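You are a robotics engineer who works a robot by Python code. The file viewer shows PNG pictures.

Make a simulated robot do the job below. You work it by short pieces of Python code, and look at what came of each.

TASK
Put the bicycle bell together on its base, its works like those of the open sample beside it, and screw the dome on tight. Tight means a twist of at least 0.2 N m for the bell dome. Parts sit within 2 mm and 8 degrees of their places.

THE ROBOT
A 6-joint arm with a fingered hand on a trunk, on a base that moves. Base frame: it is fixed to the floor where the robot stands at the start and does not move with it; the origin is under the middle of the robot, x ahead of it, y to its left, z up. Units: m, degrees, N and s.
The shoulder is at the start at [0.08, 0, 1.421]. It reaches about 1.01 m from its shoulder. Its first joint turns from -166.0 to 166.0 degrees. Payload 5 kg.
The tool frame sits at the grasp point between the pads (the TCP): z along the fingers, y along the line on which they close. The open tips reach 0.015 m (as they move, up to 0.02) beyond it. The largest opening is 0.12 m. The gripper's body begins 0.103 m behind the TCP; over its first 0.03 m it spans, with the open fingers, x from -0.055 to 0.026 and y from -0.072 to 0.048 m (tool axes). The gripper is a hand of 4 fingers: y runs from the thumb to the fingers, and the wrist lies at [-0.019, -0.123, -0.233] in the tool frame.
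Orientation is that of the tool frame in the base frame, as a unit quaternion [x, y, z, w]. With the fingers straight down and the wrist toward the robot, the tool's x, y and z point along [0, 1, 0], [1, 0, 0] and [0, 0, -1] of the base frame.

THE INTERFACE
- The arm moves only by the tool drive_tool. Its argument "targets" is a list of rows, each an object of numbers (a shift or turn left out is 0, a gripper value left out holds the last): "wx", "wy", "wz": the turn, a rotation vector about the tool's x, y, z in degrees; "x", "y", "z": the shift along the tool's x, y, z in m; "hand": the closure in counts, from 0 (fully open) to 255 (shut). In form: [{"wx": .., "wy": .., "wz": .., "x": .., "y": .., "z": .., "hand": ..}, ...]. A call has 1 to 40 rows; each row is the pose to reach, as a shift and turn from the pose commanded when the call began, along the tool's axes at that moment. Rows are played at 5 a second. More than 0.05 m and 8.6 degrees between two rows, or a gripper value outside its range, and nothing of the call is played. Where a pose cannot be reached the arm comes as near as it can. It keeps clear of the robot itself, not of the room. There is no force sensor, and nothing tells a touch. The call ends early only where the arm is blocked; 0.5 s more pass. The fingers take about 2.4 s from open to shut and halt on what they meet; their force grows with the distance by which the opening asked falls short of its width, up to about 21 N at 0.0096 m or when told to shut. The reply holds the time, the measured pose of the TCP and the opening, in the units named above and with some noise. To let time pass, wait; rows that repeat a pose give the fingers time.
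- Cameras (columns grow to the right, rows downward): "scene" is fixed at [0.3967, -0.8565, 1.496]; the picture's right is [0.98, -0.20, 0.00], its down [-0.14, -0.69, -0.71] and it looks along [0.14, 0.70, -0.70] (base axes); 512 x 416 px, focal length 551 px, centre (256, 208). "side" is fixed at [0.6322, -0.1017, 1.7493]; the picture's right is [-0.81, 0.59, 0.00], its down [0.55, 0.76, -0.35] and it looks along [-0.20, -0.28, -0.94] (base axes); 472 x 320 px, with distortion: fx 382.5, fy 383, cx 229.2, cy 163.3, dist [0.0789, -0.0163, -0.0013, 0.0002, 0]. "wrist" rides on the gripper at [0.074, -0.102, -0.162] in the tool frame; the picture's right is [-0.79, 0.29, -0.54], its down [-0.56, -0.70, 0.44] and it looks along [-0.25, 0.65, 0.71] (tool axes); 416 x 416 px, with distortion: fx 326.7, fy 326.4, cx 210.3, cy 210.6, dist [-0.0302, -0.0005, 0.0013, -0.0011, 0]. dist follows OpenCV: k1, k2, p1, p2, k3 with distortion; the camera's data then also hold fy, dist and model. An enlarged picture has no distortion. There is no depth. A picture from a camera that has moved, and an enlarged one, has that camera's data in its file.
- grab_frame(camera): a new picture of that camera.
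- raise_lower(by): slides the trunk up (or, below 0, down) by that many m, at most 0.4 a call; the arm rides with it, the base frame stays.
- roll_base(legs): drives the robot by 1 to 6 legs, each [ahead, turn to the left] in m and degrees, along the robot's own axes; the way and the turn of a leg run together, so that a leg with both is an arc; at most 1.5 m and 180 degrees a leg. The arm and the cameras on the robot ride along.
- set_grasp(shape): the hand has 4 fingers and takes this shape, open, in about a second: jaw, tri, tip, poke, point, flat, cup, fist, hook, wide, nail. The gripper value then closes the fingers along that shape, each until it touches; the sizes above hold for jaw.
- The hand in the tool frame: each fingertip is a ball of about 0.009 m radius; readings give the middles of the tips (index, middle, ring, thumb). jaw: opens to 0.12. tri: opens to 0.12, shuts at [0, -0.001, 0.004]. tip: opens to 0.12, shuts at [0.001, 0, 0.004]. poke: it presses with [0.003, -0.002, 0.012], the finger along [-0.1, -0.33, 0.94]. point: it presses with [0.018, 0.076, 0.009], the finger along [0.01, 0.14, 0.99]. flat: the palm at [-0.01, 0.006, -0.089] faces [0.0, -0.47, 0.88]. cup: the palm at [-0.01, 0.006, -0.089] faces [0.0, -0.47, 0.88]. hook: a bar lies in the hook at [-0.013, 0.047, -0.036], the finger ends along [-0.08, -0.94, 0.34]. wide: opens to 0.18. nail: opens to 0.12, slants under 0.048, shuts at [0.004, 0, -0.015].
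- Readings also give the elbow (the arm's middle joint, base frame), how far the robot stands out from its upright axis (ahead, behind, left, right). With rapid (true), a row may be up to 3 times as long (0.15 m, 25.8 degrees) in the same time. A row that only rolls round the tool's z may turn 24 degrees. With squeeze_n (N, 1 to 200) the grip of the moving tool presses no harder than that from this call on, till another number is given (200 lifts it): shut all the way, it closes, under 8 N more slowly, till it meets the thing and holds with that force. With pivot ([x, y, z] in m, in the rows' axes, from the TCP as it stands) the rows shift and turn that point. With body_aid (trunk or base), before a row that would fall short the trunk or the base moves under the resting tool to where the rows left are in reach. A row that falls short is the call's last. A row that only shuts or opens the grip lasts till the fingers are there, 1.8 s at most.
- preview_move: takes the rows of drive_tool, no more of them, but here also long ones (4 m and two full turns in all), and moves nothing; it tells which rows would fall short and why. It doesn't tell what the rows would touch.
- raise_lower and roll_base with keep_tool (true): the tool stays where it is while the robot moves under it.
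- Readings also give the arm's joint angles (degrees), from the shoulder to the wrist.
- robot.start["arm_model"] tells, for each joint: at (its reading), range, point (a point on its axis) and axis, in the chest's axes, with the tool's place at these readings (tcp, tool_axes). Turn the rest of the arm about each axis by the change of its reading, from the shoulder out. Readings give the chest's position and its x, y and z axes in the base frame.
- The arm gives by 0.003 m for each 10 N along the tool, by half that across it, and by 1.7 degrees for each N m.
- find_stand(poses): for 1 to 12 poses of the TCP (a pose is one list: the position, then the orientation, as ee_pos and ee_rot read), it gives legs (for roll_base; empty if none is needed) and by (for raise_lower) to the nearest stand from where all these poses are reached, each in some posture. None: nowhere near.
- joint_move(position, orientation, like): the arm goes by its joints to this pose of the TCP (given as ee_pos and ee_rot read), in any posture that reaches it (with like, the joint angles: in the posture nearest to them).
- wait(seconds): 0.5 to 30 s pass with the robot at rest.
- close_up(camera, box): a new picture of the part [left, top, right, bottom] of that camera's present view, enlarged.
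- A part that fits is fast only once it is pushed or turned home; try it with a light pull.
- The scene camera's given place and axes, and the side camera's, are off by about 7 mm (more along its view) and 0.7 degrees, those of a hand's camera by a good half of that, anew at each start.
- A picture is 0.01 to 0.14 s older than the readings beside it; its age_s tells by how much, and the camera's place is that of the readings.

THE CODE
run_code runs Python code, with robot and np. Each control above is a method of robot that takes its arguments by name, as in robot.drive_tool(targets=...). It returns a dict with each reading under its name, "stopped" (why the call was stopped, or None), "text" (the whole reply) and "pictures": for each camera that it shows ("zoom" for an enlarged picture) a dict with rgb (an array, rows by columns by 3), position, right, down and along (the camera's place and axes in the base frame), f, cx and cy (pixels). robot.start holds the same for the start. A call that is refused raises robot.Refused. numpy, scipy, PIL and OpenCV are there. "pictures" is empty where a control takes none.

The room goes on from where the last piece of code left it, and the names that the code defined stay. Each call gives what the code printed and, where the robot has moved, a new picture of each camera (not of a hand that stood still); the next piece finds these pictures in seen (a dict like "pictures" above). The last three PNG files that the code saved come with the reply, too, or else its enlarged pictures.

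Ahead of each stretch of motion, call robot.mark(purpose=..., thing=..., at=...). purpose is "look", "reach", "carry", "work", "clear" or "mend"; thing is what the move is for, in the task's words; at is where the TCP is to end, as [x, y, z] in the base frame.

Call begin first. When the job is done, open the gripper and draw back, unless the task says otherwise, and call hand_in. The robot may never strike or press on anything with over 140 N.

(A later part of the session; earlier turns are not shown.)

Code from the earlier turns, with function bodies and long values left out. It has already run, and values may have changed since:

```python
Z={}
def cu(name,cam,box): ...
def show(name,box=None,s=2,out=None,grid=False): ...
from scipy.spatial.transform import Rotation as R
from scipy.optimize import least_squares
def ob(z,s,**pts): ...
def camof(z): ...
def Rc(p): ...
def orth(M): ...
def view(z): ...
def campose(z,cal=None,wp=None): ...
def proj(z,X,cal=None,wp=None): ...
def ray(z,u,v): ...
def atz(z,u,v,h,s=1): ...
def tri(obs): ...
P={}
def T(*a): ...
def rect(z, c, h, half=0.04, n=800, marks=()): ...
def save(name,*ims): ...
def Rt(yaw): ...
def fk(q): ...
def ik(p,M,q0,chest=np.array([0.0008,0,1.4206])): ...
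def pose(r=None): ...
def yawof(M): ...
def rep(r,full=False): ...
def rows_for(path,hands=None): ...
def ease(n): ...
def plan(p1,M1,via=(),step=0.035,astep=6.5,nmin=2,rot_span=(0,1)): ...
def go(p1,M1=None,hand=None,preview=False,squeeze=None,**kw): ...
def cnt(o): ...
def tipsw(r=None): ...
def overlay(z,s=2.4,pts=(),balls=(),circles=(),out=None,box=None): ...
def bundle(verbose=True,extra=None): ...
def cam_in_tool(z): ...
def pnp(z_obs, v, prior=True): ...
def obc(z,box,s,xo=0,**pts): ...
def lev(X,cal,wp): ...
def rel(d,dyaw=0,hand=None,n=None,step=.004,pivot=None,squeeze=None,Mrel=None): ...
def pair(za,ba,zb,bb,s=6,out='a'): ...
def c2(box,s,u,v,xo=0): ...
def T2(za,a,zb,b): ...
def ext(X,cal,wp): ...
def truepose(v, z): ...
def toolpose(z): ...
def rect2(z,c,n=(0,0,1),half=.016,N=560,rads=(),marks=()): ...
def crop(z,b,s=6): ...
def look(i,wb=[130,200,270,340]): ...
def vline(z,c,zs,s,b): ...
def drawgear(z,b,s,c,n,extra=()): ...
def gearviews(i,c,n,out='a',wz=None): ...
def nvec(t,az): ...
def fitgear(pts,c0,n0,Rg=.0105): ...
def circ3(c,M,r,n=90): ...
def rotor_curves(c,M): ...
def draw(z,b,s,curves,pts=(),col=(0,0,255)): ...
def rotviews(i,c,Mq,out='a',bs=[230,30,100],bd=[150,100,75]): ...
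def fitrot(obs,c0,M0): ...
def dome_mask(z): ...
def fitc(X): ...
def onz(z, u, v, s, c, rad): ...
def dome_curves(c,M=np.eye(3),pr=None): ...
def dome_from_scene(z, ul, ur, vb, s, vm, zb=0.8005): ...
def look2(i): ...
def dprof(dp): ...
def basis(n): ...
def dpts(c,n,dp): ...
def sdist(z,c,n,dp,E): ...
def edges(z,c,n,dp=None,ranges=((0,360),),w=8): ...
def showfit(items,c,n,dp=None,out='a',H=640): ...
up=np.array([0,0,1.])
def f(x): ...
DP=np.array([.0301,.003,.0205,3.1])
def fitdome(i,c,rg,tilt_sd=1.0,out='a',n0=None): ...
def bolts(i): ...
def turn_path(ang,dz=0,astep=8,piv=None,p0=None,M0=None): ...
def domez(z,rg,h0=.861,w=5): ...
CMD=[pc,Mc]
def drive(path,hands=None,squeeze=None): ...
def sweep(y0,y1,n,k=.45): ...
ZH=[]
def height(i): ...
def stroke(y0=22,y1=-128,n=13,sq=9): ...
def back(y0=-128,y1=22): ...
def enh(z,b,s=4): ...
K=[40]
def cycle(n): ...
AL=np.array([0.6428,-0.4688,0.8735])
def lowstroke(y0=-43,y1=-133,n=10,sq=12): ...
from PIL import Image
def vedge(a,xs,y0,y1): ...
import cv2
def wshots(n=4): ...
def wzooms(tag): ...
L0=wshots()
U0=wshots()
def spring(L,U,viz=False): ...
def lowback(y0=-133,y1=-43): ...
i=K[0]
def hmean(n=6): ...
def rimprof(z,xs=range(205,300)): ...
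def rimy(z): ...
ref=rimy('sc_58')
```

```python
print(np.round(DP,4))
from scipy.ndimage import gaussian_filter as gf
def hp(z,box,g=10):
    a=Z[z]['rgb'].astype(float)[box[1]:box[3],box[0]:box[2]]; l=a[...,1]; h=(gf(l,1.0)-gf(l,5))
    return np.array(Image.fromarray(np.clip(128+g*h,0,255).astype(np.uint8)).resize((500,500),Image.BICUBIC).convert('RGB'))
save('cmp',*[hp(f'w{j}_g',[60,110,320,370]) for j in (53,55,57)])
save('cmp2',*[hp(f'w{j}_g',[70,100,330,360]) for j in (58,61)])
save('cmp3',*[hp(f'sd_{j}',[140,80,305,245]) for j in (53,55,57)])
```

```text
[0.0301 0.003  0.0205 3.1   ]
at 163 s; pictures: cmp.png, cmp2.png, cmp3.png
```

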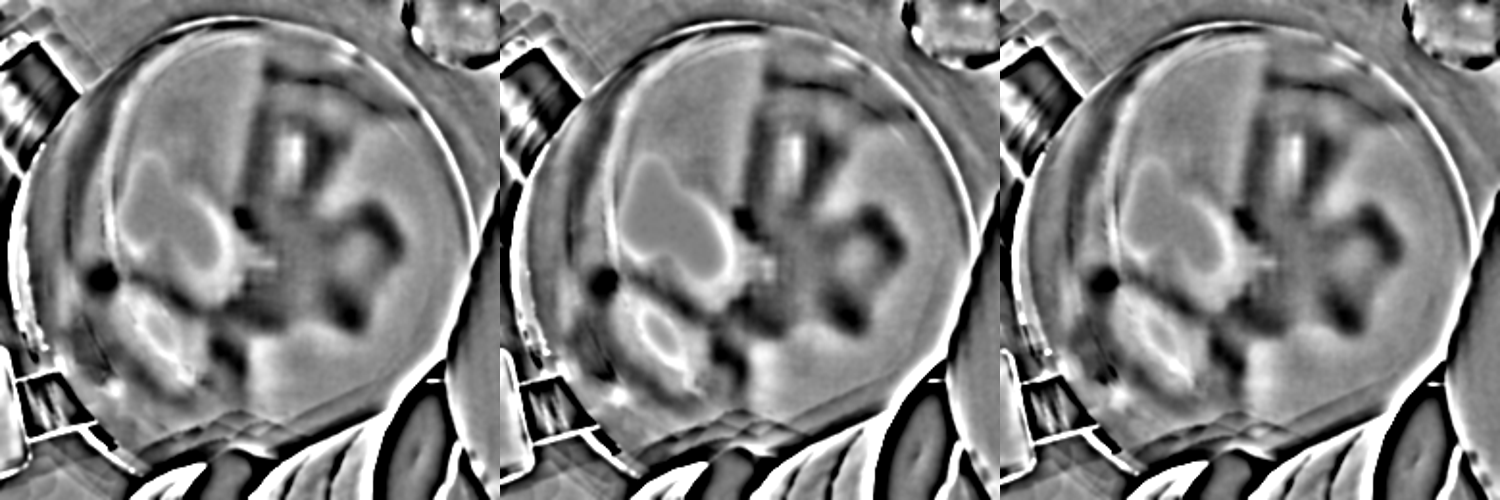

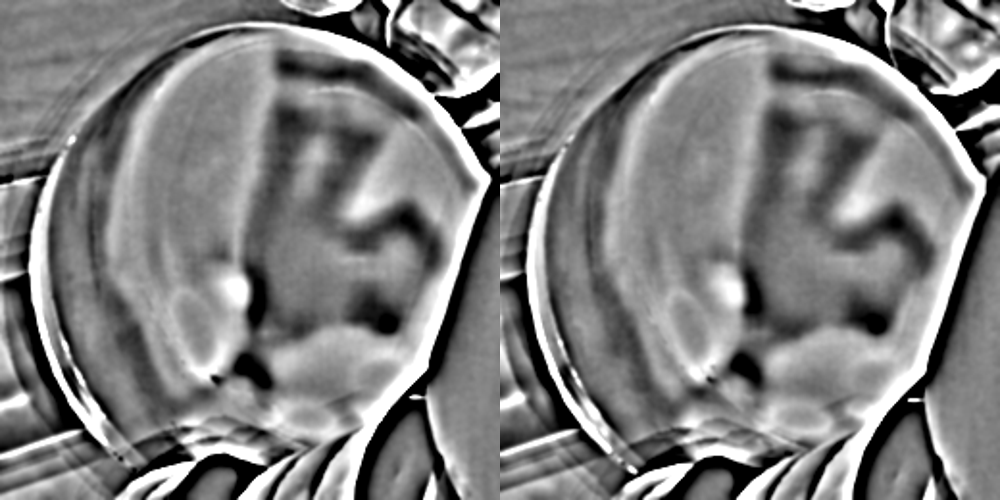

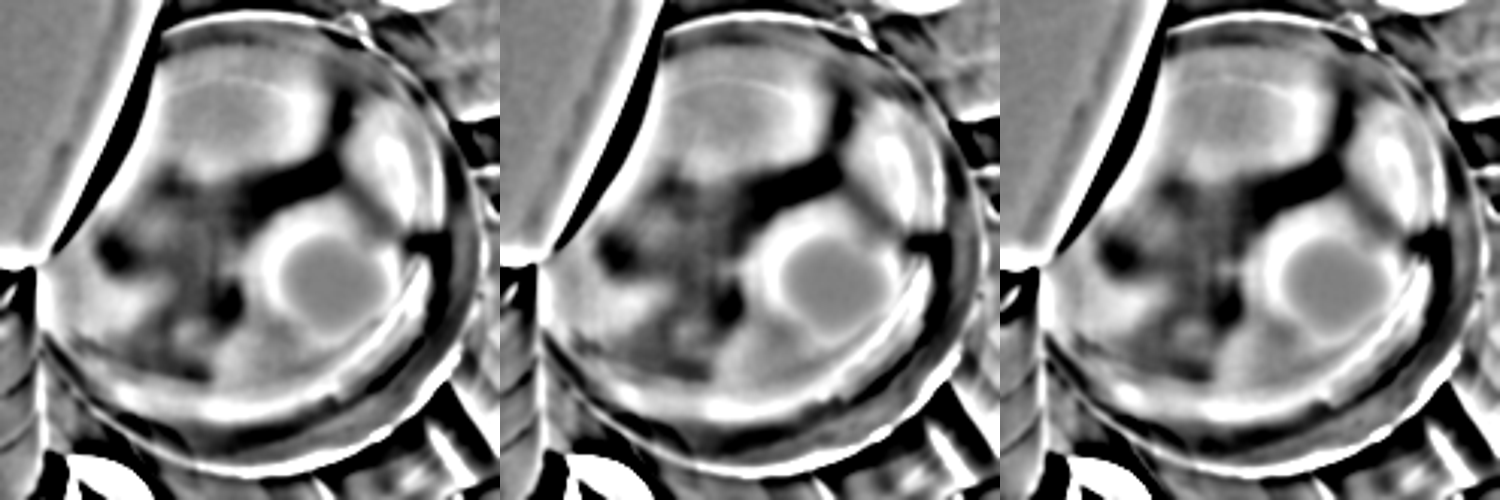

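```python
def regdiff(za,zb,c,rad,g=6,size=480):
    a=Z[za]['rgb'].astype(np.float32); b=Z[zb]['rgb'].astype(np.float32)
    m=np.zeros(a.shape[:2],np.uint8); cv2.circle(m,c,rad,255,-1)
    W=np.eye(2,3,dtype=np.float32)
    _,W=cv2.findTransformECC(a[...,1],b[...,1],W,cv2.MOTION_AFFINE,(3,200,1e-6),m,3)
    bw=cv2.warpAffine(b,W,(a.shape[1],a.shape[0]),flags=cv2.INTER_CUBIC|cv2.WARP_INVERSE_MAP)
    d=(a-bw).mean(2); d=gf(d,1.0); d-=np.median(d[m>0])
    print(za,zb,'rms %.2f'%d[m>0].std(),'mad %.2f'%np.median(abs(d[m>0])))
    s=rad+15; d=d[c[1]-s:c[1]+s,c[0]-s:c[0]+s]
    return np.array(Image.fromarray(np.clip(128+g*d,0,255).astype(np.uint8)).resize((size,size),Image.BICUBIC).convert('RGB'))
save('cmp',regdiff('w53_g','w55_g',(190,230),95),regdiff('w55_g','w57_g',(190,230),95),regdiff('w58_g','w61_g',(200,225),95))
save('cmp2',regdiff('sd_53','sd_55',(228,162),62),regdiff('sd_55','sd_57',(228,162),62),regdiff('sd_58','sd_61',(222,185),45))
save('cmp3',regdiff('sc_53','sc_55',(275,210),58),regdiff('sc_55','sc_57',(275,210),58),regdiff('sc_58','sc_61',(230,235),38))
```

```text
w53_g w55_g rms 2.43 mad 1.30
w55_g w57_g rms 3.73 mad 2.78
w58_g w61_g rms 3.99 mad 2.36
sd_53 sd_55 rms 1.95 mad 0.98
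sd_55 sd_57 rms 1.95 mad 1.07
sd_58 sd_61 rms 3.07 mad 0.93
sc_53 sc_55 rms 1.98 mad 1.00
sc_55 sc_57 rms 2.49 mad 0.86
sc_58 sc_61 rms 8.68 mad 3.31
at 163 s; pictures: cmp.png, cmp2.png, cmp3.png
```

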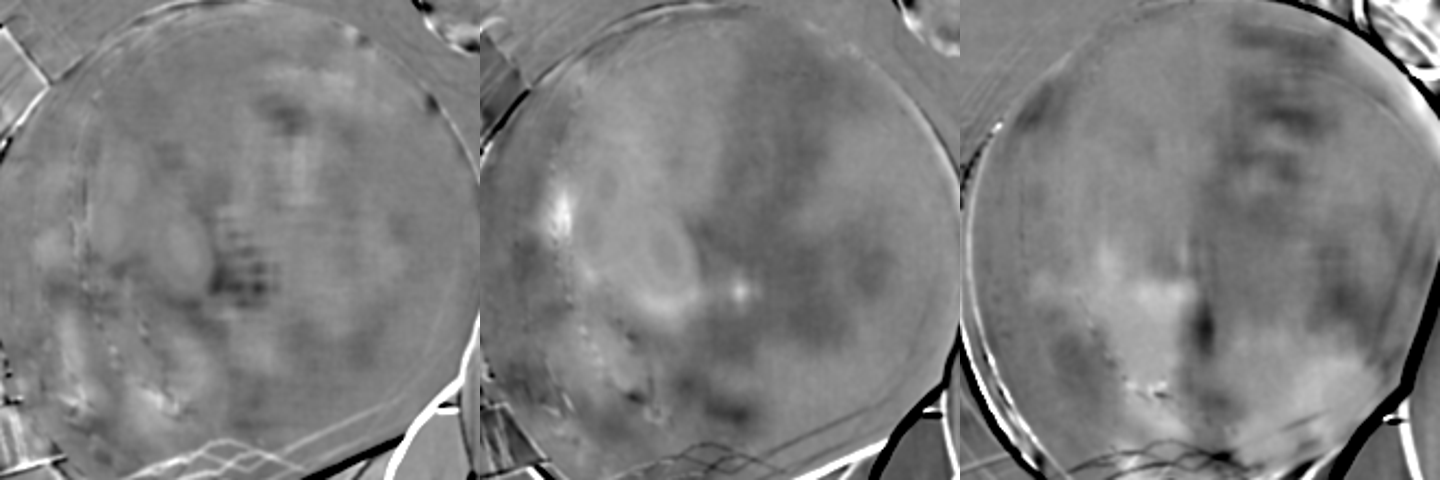

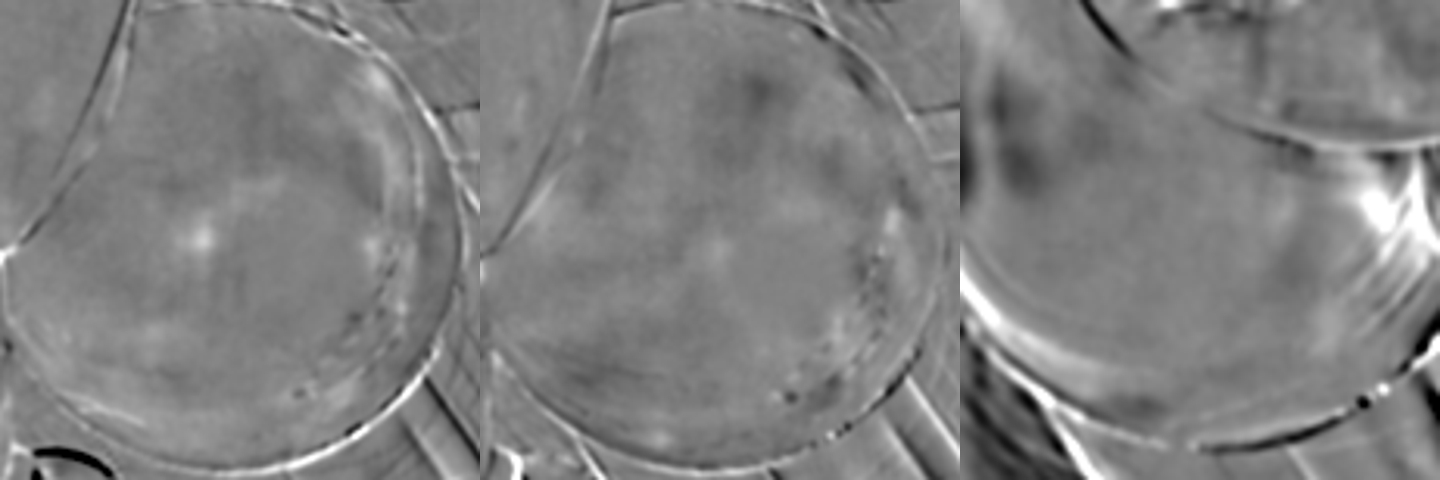

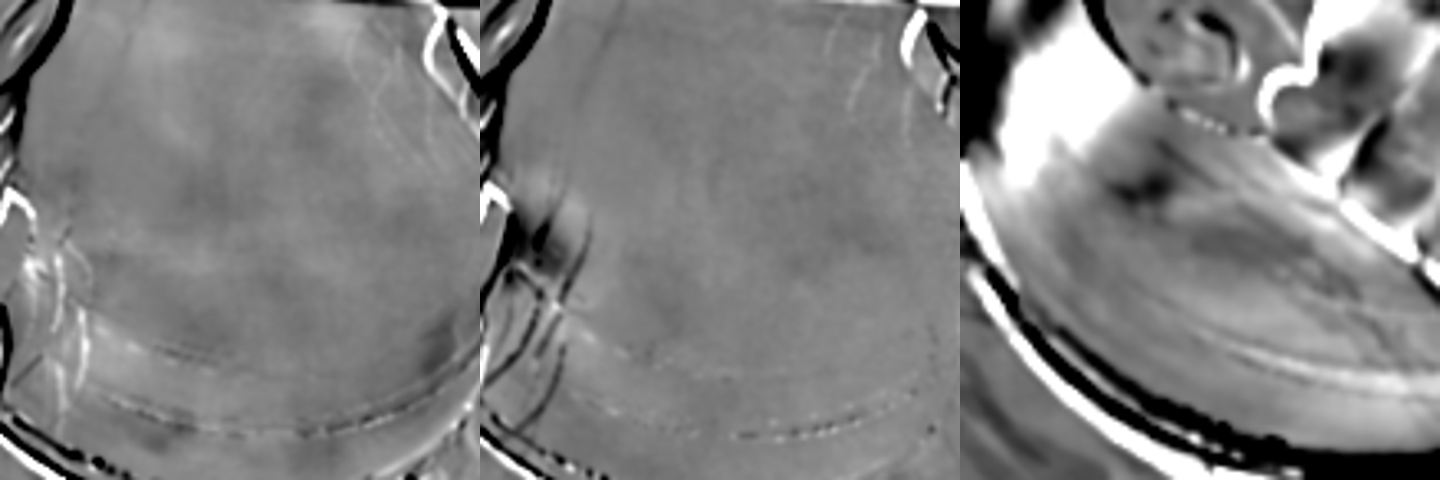

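```python
from scipy.ndimage import map_coordinates
def surf(zr):
    R0,h0,H,e=DP; t=np.radians(np.linspace(2,80,40)); r=R0*np.cos(t)**(2/e); z=h0+H*np.sin(t)**(2/e)
    ph=np.radians(np.arange(0,360,2.))
    X=np.stack([P['Pt'][0]+r[:,None]*np.cos(ph),P['Pt'][1]+r[:,None]*np.sin(ph),zr+z[:,None]+0*ph],-1)
    return X
def unwrap(z,zr):
    X=surf(zr); U=proj(z,X.reshape(-1,3)); a=Z[z]['rgb'].astype(float)
    return np.stack([map_coordinates(gf(a[...,k],.8),[U[:,1]-.5,U[:,0]-.5],order=1).reshape(X.shape[:2]) for k in range(3)],-1)
ids=[39,41,43,45,47,49,51,53,55,57,58,61]
zr={j:0.85892-(d/1.8e3) for j,d in zip(ids,[-5.06,-4.49,-3.87,-3.36,-2.75,-2.09,-1.45,-.7,-.15,0,0,0])}
UW={c:{j:unwrap(f'{c}_{j}',zr[j]) for j in ids} for c in('sd','sc')}
rows=[]
for c in('sd','sc'):
    m=np.median([UW[c][j] for j in ids[:10]],0); col=[m.astype(np.uint8)]
    for j in ids[:10]:
        d=(UW[c][j]-m)[...,:2].mean(2); d-=np.median(d); col.append(np.repeat(np.clip(128+15*d,0,255).astype(np.uint8)[...,None],3,2))
    rows.append(np.array(Image.fromarray(np.vstack(col)).resize((540,1100),Image.BICUBIC)))
save('cmp',*rows)
```

```text
at 163 s; pictures: cmp.png
```

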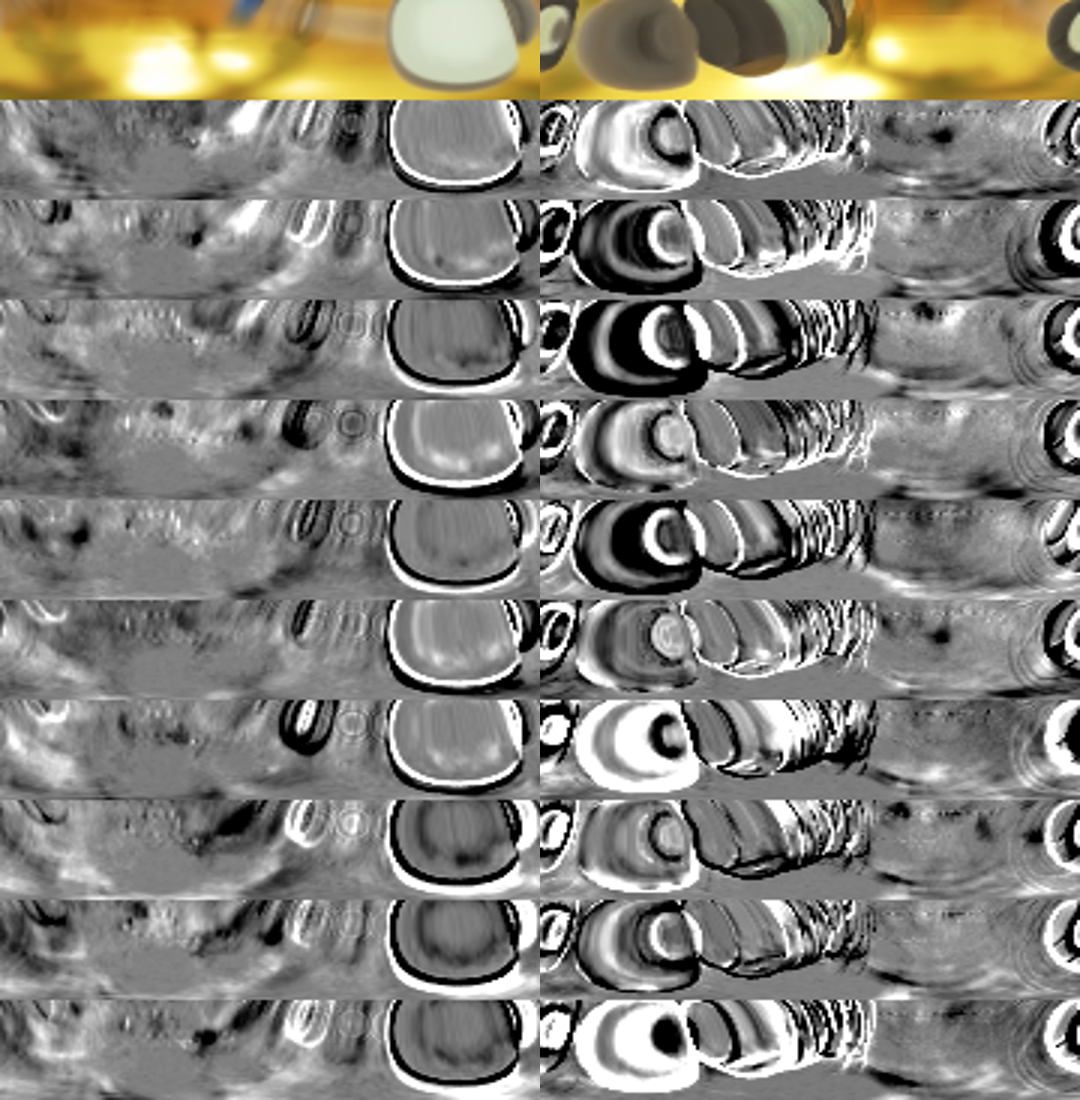

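```python
def strip(d,g=15): 
    d=d-np.median(d); im=np.repeat(np.clip(128+g*d,0,255).astype(np.uint8)[...,None],3,2); im=np.array(Image.fromarray(im).resize((1440,160),Image.BICUBIC))
    for k in range(0,360,30): im[:6,k*4:k*4+2]=[255,0,0]
    return im
m=np.median([UW['sd'][j] for j in ids[:10]],0)
def hpf(u,s=3): 
    l=u[...,:2].mean(2); return l-gf(l,(s,s),mode=('nearest','wrap'))
S=[strip(hpf(UW['sd'][j]-m)) for j in (55,57,58,61)]+[strip(hpf(UW['sd'][61]-UW['sd'][58]))]
m=np.median([UW['sc'][j] for j in ids[:10]],0)
S+=[strip(hpf(UW['sc'][61]-UW['sc'][58]))]
Image.fromarray(np.vstack(S)).save('cmp.png')
```

```text
at 163 s; pictures: cmp.png
```

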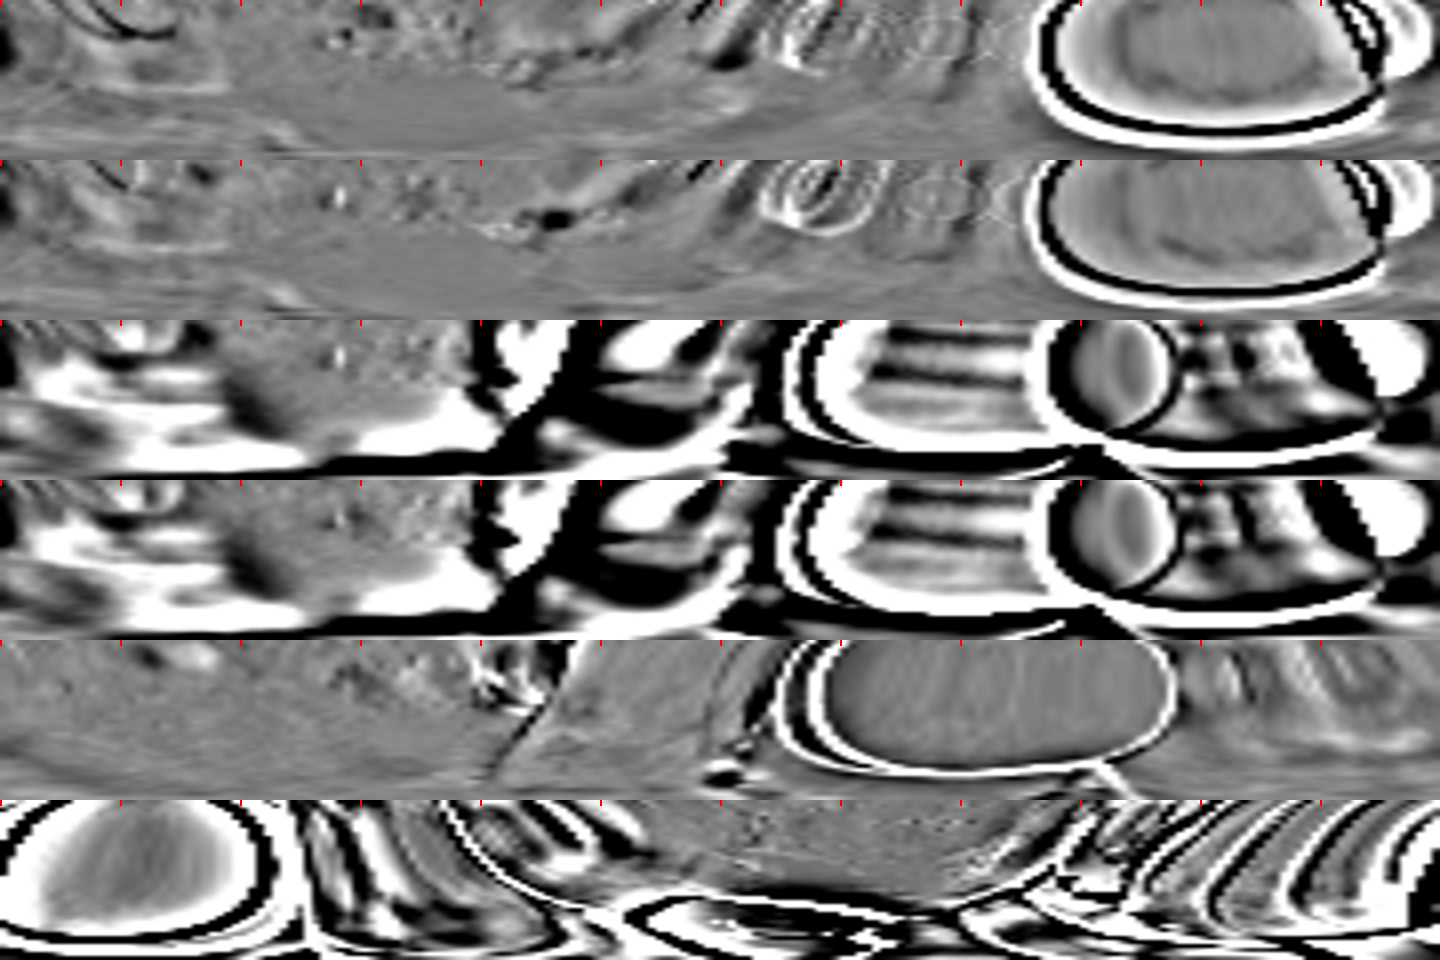

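```python
AL=np.array([0.6428,-0.4686,0.8708])
robot.mark(purpose='work',thing='bell dome',at=AL.tolist())
path=[(AL,Rt(-43))]*3+[(AL,Rt(y)) for y in sweep(-43,-78,6,k=.3)]
r=drive(path,[cnt(.065)]+[cnt(.036)]*8,squeeze=21)
L1=wshots(1); L1b=wshots(3)
i=K[0]; look2(i); K[0]+=1
t=np.array(r['fingertips']); print('  wind-up mm %.1f'%(((t[0,0]+t[1,0])/2-t[3,0])*1000))
print('first vs later loaded picture'); spring(L1,L1b)
show(f'sc_{i}',s=2);show(f'w{i}_g',s=2);show(f'sd_{i}',s=2)
```

```text
t 166.0 p [ 0.6432 -0.4667  0.8711] yaw -77.26 zaxis [-0.0027  0.0057 -1.    ] open 0.0487 stopped None q [34.3, 43.3, 0.0, 74.3, -24.1, -89.2, 37.1]
  err mm [0.4 1.9 0.3] yaw err 0.74 tips [[0.0121, 0.0329, 0.0041], [-0.0121, 0.034, 0.0046], [0.0014, -0.0364, 0.0041]] chest [-0.0002, -0.0014, 1.2522]
  wind-up mm -1.4
first vs later loaded picture
loaded - free: rot deg [ 0.002 -0.007 -0.004] +- [0.002 0.004 0.002] shift mm [0.   0.03 0.03] n 153 63 med res 0.059
twist about N m -0.00
at 166 s; pictures: scene, wrist, side, sc_62_v.png, w62_g_v.png, sd_62_v.png
```

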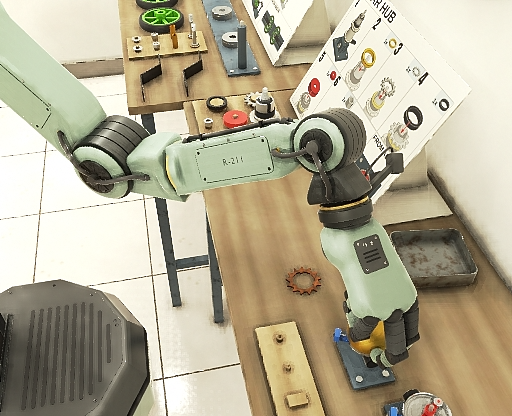

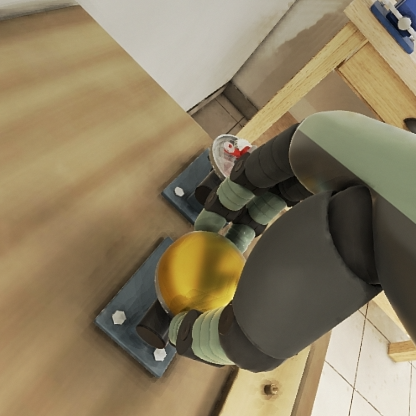

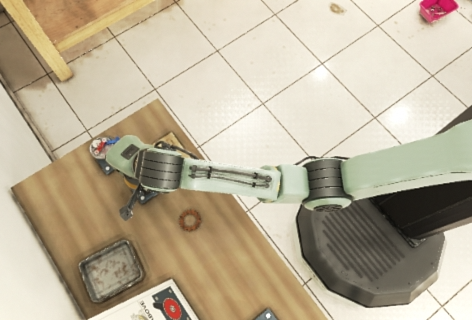

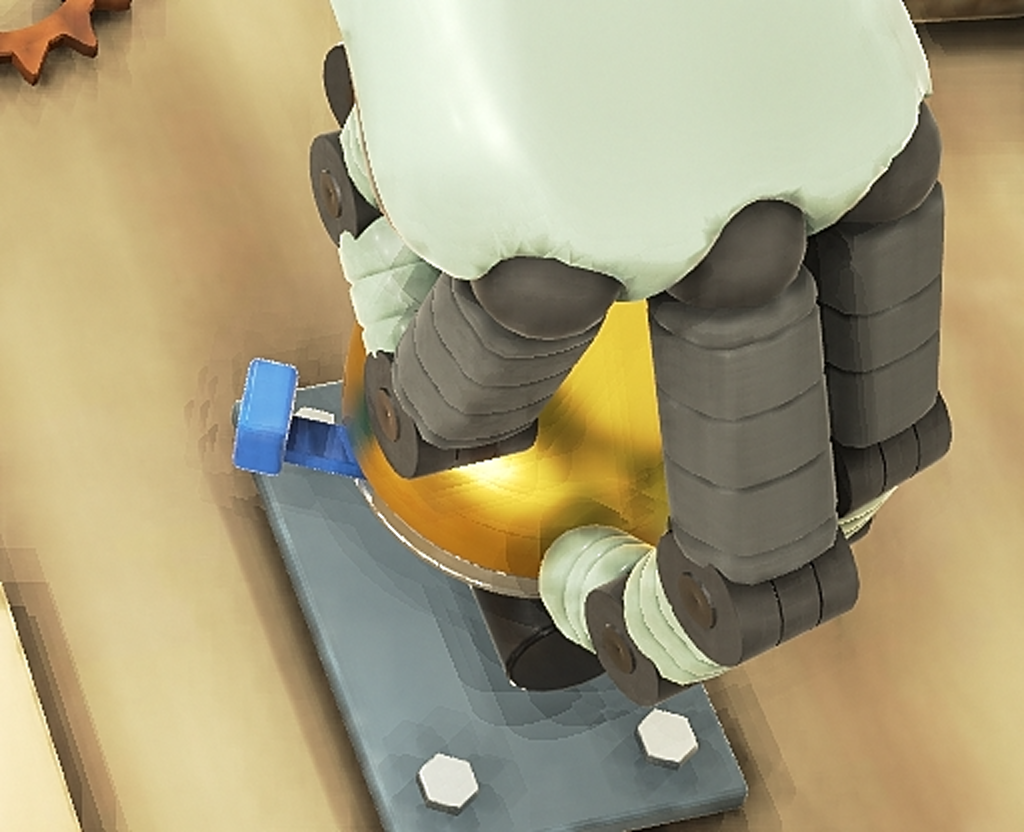

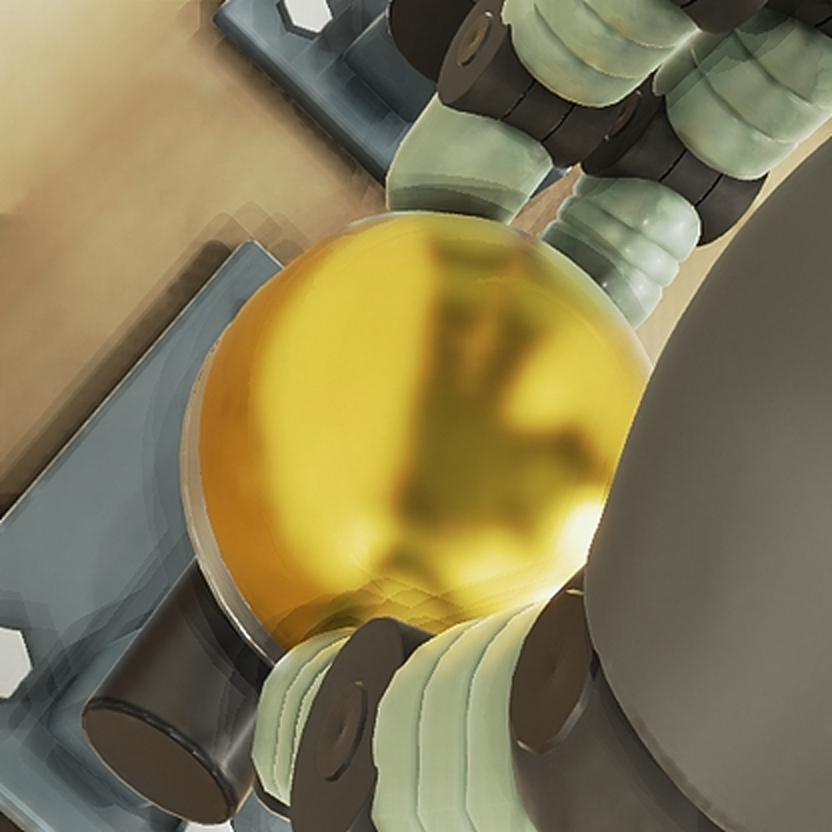

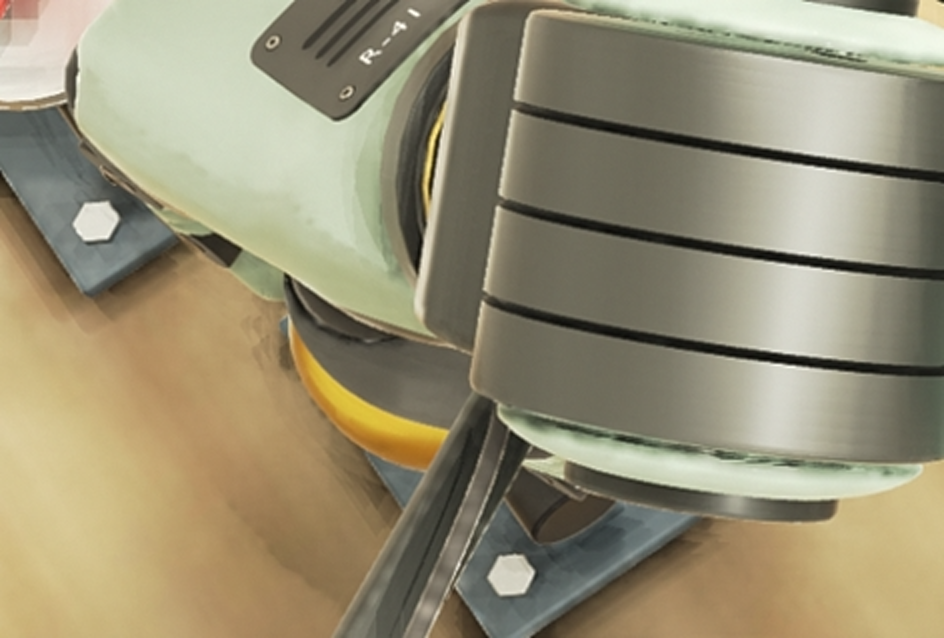

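```python
robot.mark(purpose='clear',thing='bell dome',at=AL.tolist())
r=drive([(AL,Rt(-78))],[cnt(.072)])
U1=wshots(3)
x=spring(L1b,U1)
i=K[0]; look2(i); K[0]+=1
save('cmp',L1b.astype(np.uint8),U1.astype(np.uint8))
```

```text
t 167.9 p [ 0.643  -0.4673  0.8721] yaw -78.07 zaxis [-0.0046  0.0055 -1.    ] open 0.0733 stopped None q [34.1, 43.5, 0.0, 74.0, -24.6, -89.5, 38.0]
  err mm [0.2 1.3 1.3] yaw err -0.07 tips [[0.0115, 0.045, 0.0052], [-0.012, 0.0462, 0.0055], [0.0009, -0.0462, 0.004]] chest [-0.0002, -0.0011, 1.2522]
loaded - free: rot deg [ 0.048 -0.047  0.778] +- [0.011 0.024 0.012] shift mm [-0.22 -0.78 -0.68] n 179 77 med res 0.276
twist about N m 0.46
at 168 s; pictures: scene, wrist, side, cmp.png
```

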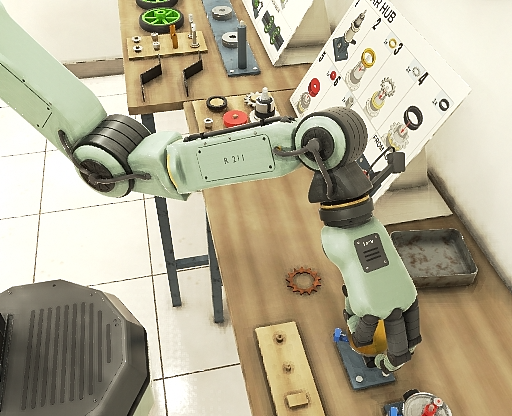

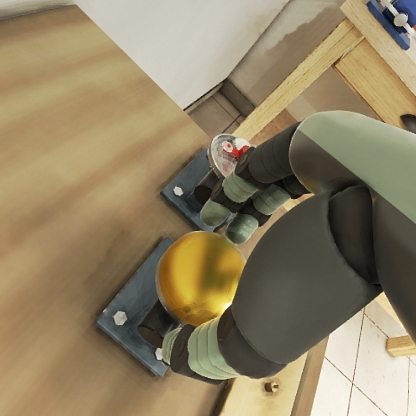

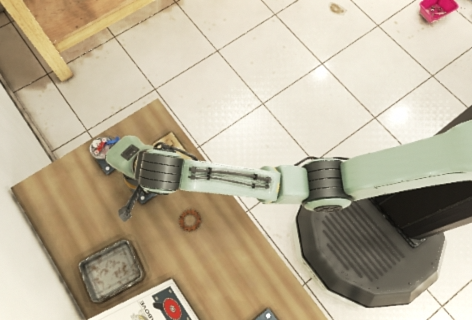

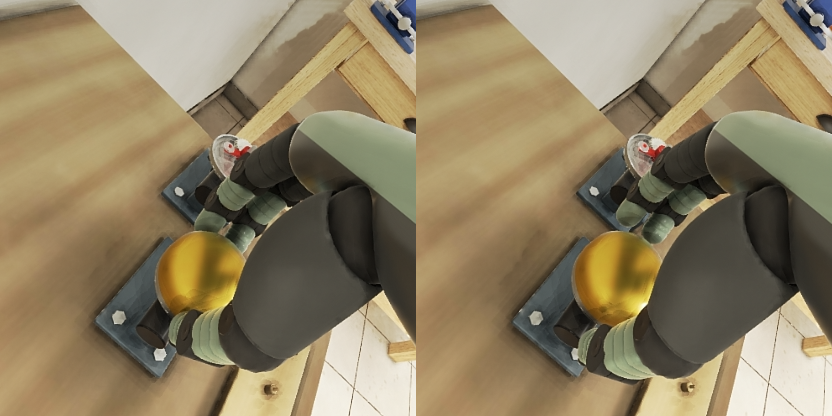

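```python
end=np.array([0.555,-0.425,1.0])
robot.mark(purpose='clear',thing='bell dome',at=end.tolist())
pts=[AL+[0,0,.012],AL+[0,0,.035],AL+[-.004,.002,.065],AL+[-.022,.011,.095],AL+[-.052,.026,.116],AL+[-.076,.038,.126],end]
r=drive([(p,Rt(-78)) for p in pts],[cnt(.074),cnt(.078),cnt(.088),cnt(.098),cnt(.108),cnt(.118),0])
i=K[0]; look2(i); K[0]+=1; height(i)
cu('fin_sd','side',[80,125,215,240]); cu('fin_sc','scene',[322,300,462,416])
show(f'sc_{i}',s=2);show('fin_sd',s=2);show('fin_sc',s=2)
```

```text
t 169.8 p [ 0.5553 -0.4237  1.002 ] yaw -78.07 zaxis [-0.0024  0.0038 -1.    ] open 0.1135 stopped None q [35.5, 42.6, 0.0, 102.5, -26.3, -113.9, 25.0]
  err mm [0.3 1.3 2. ] yaw err -0.07 tips [[0.0107, 0.0674, 0.0054], [-0.0113, 0.0672, 0.0049], [0.0001, -0.0673, 0.0031]] chest [-0.0002, -0.0011, 1.2522]
sc_64 rim z 0.85893 24 rms 0.26
at 170 s; pictures: scene, wrist, side, sc_64_v.png, fin_sd_v.png, fin_sc_v.png
```

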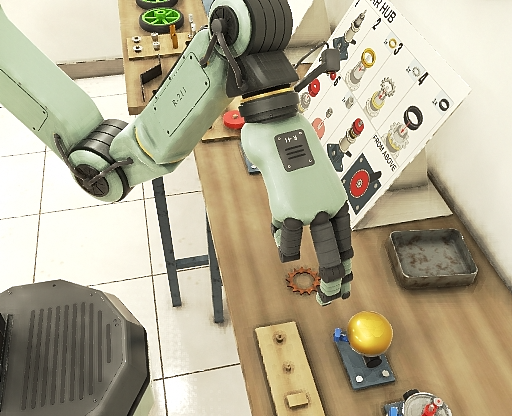

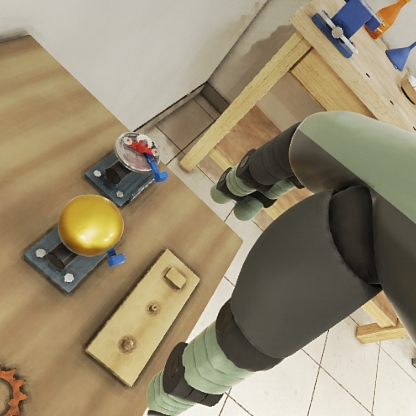

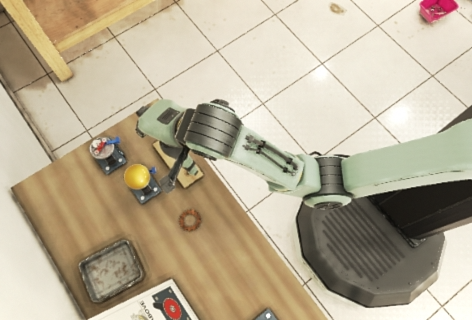

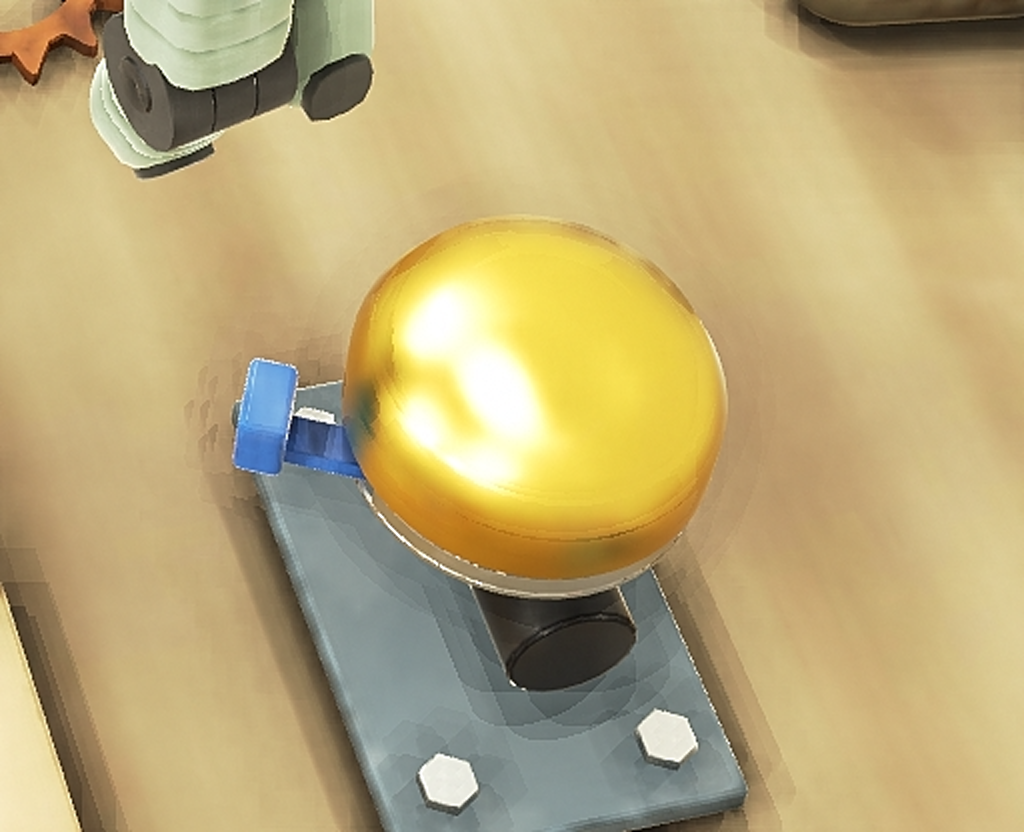

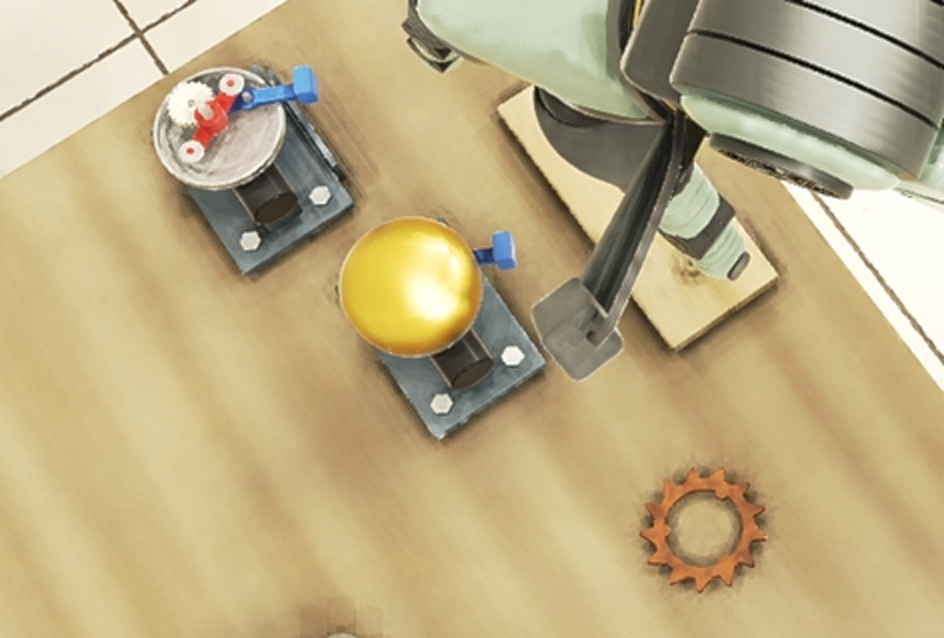

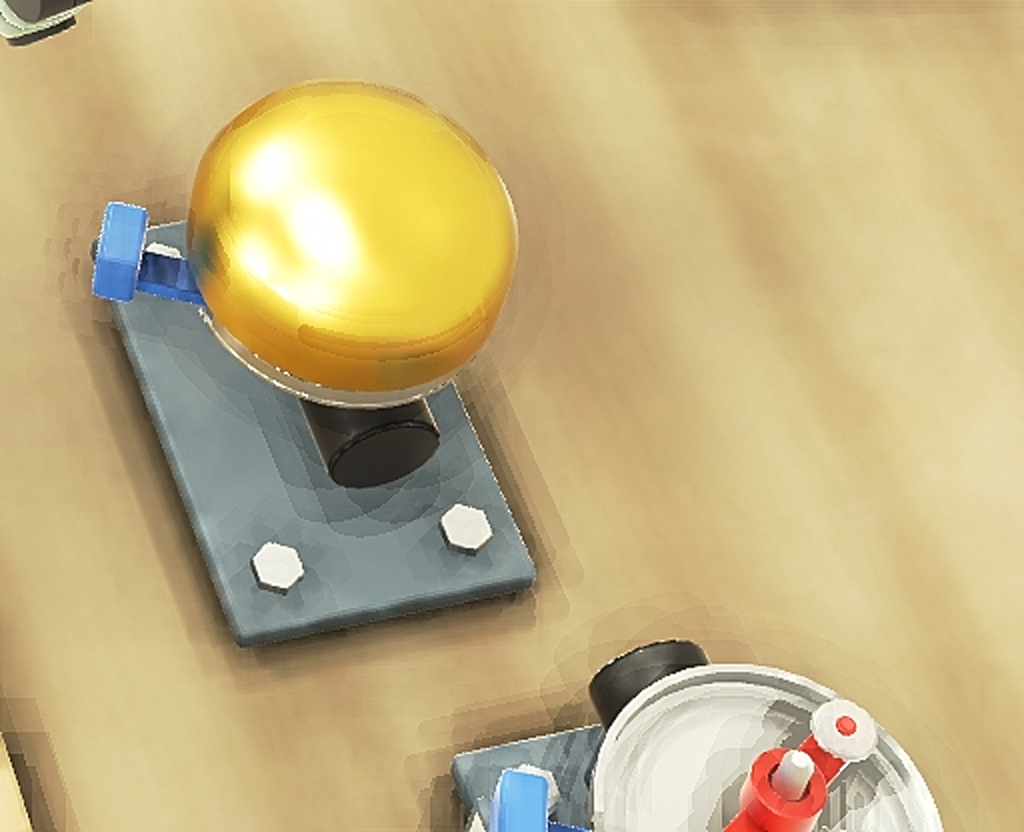

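```python
a=robot.start['pictures']; 
save('cmp',a['scene']['rgb'],seen['scene']['rgb']); save('cmp2',a['side']['rgb'],seen['side']['rgb'])
```

```text
at 170 s; pictures: cmp.png, cmp2.png
```

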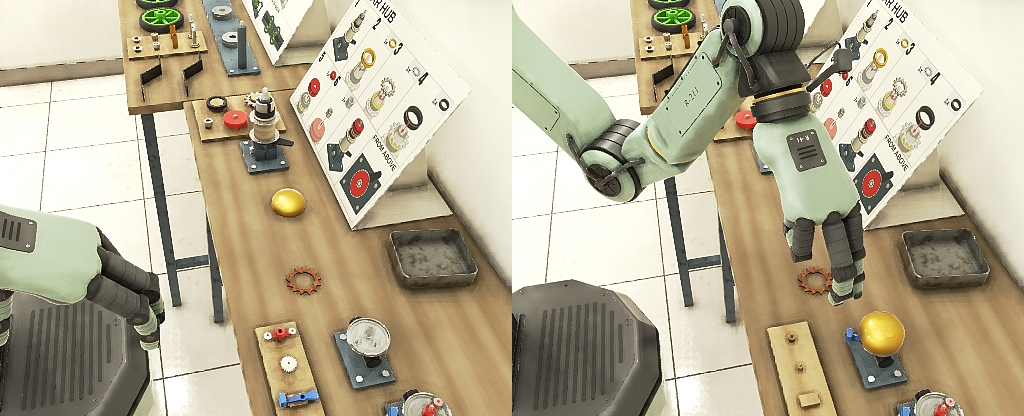

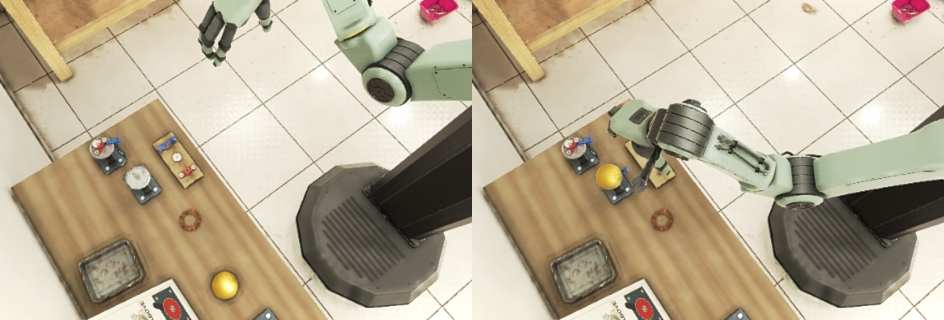

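Request:
hand_in()

```text
Handed in.
```

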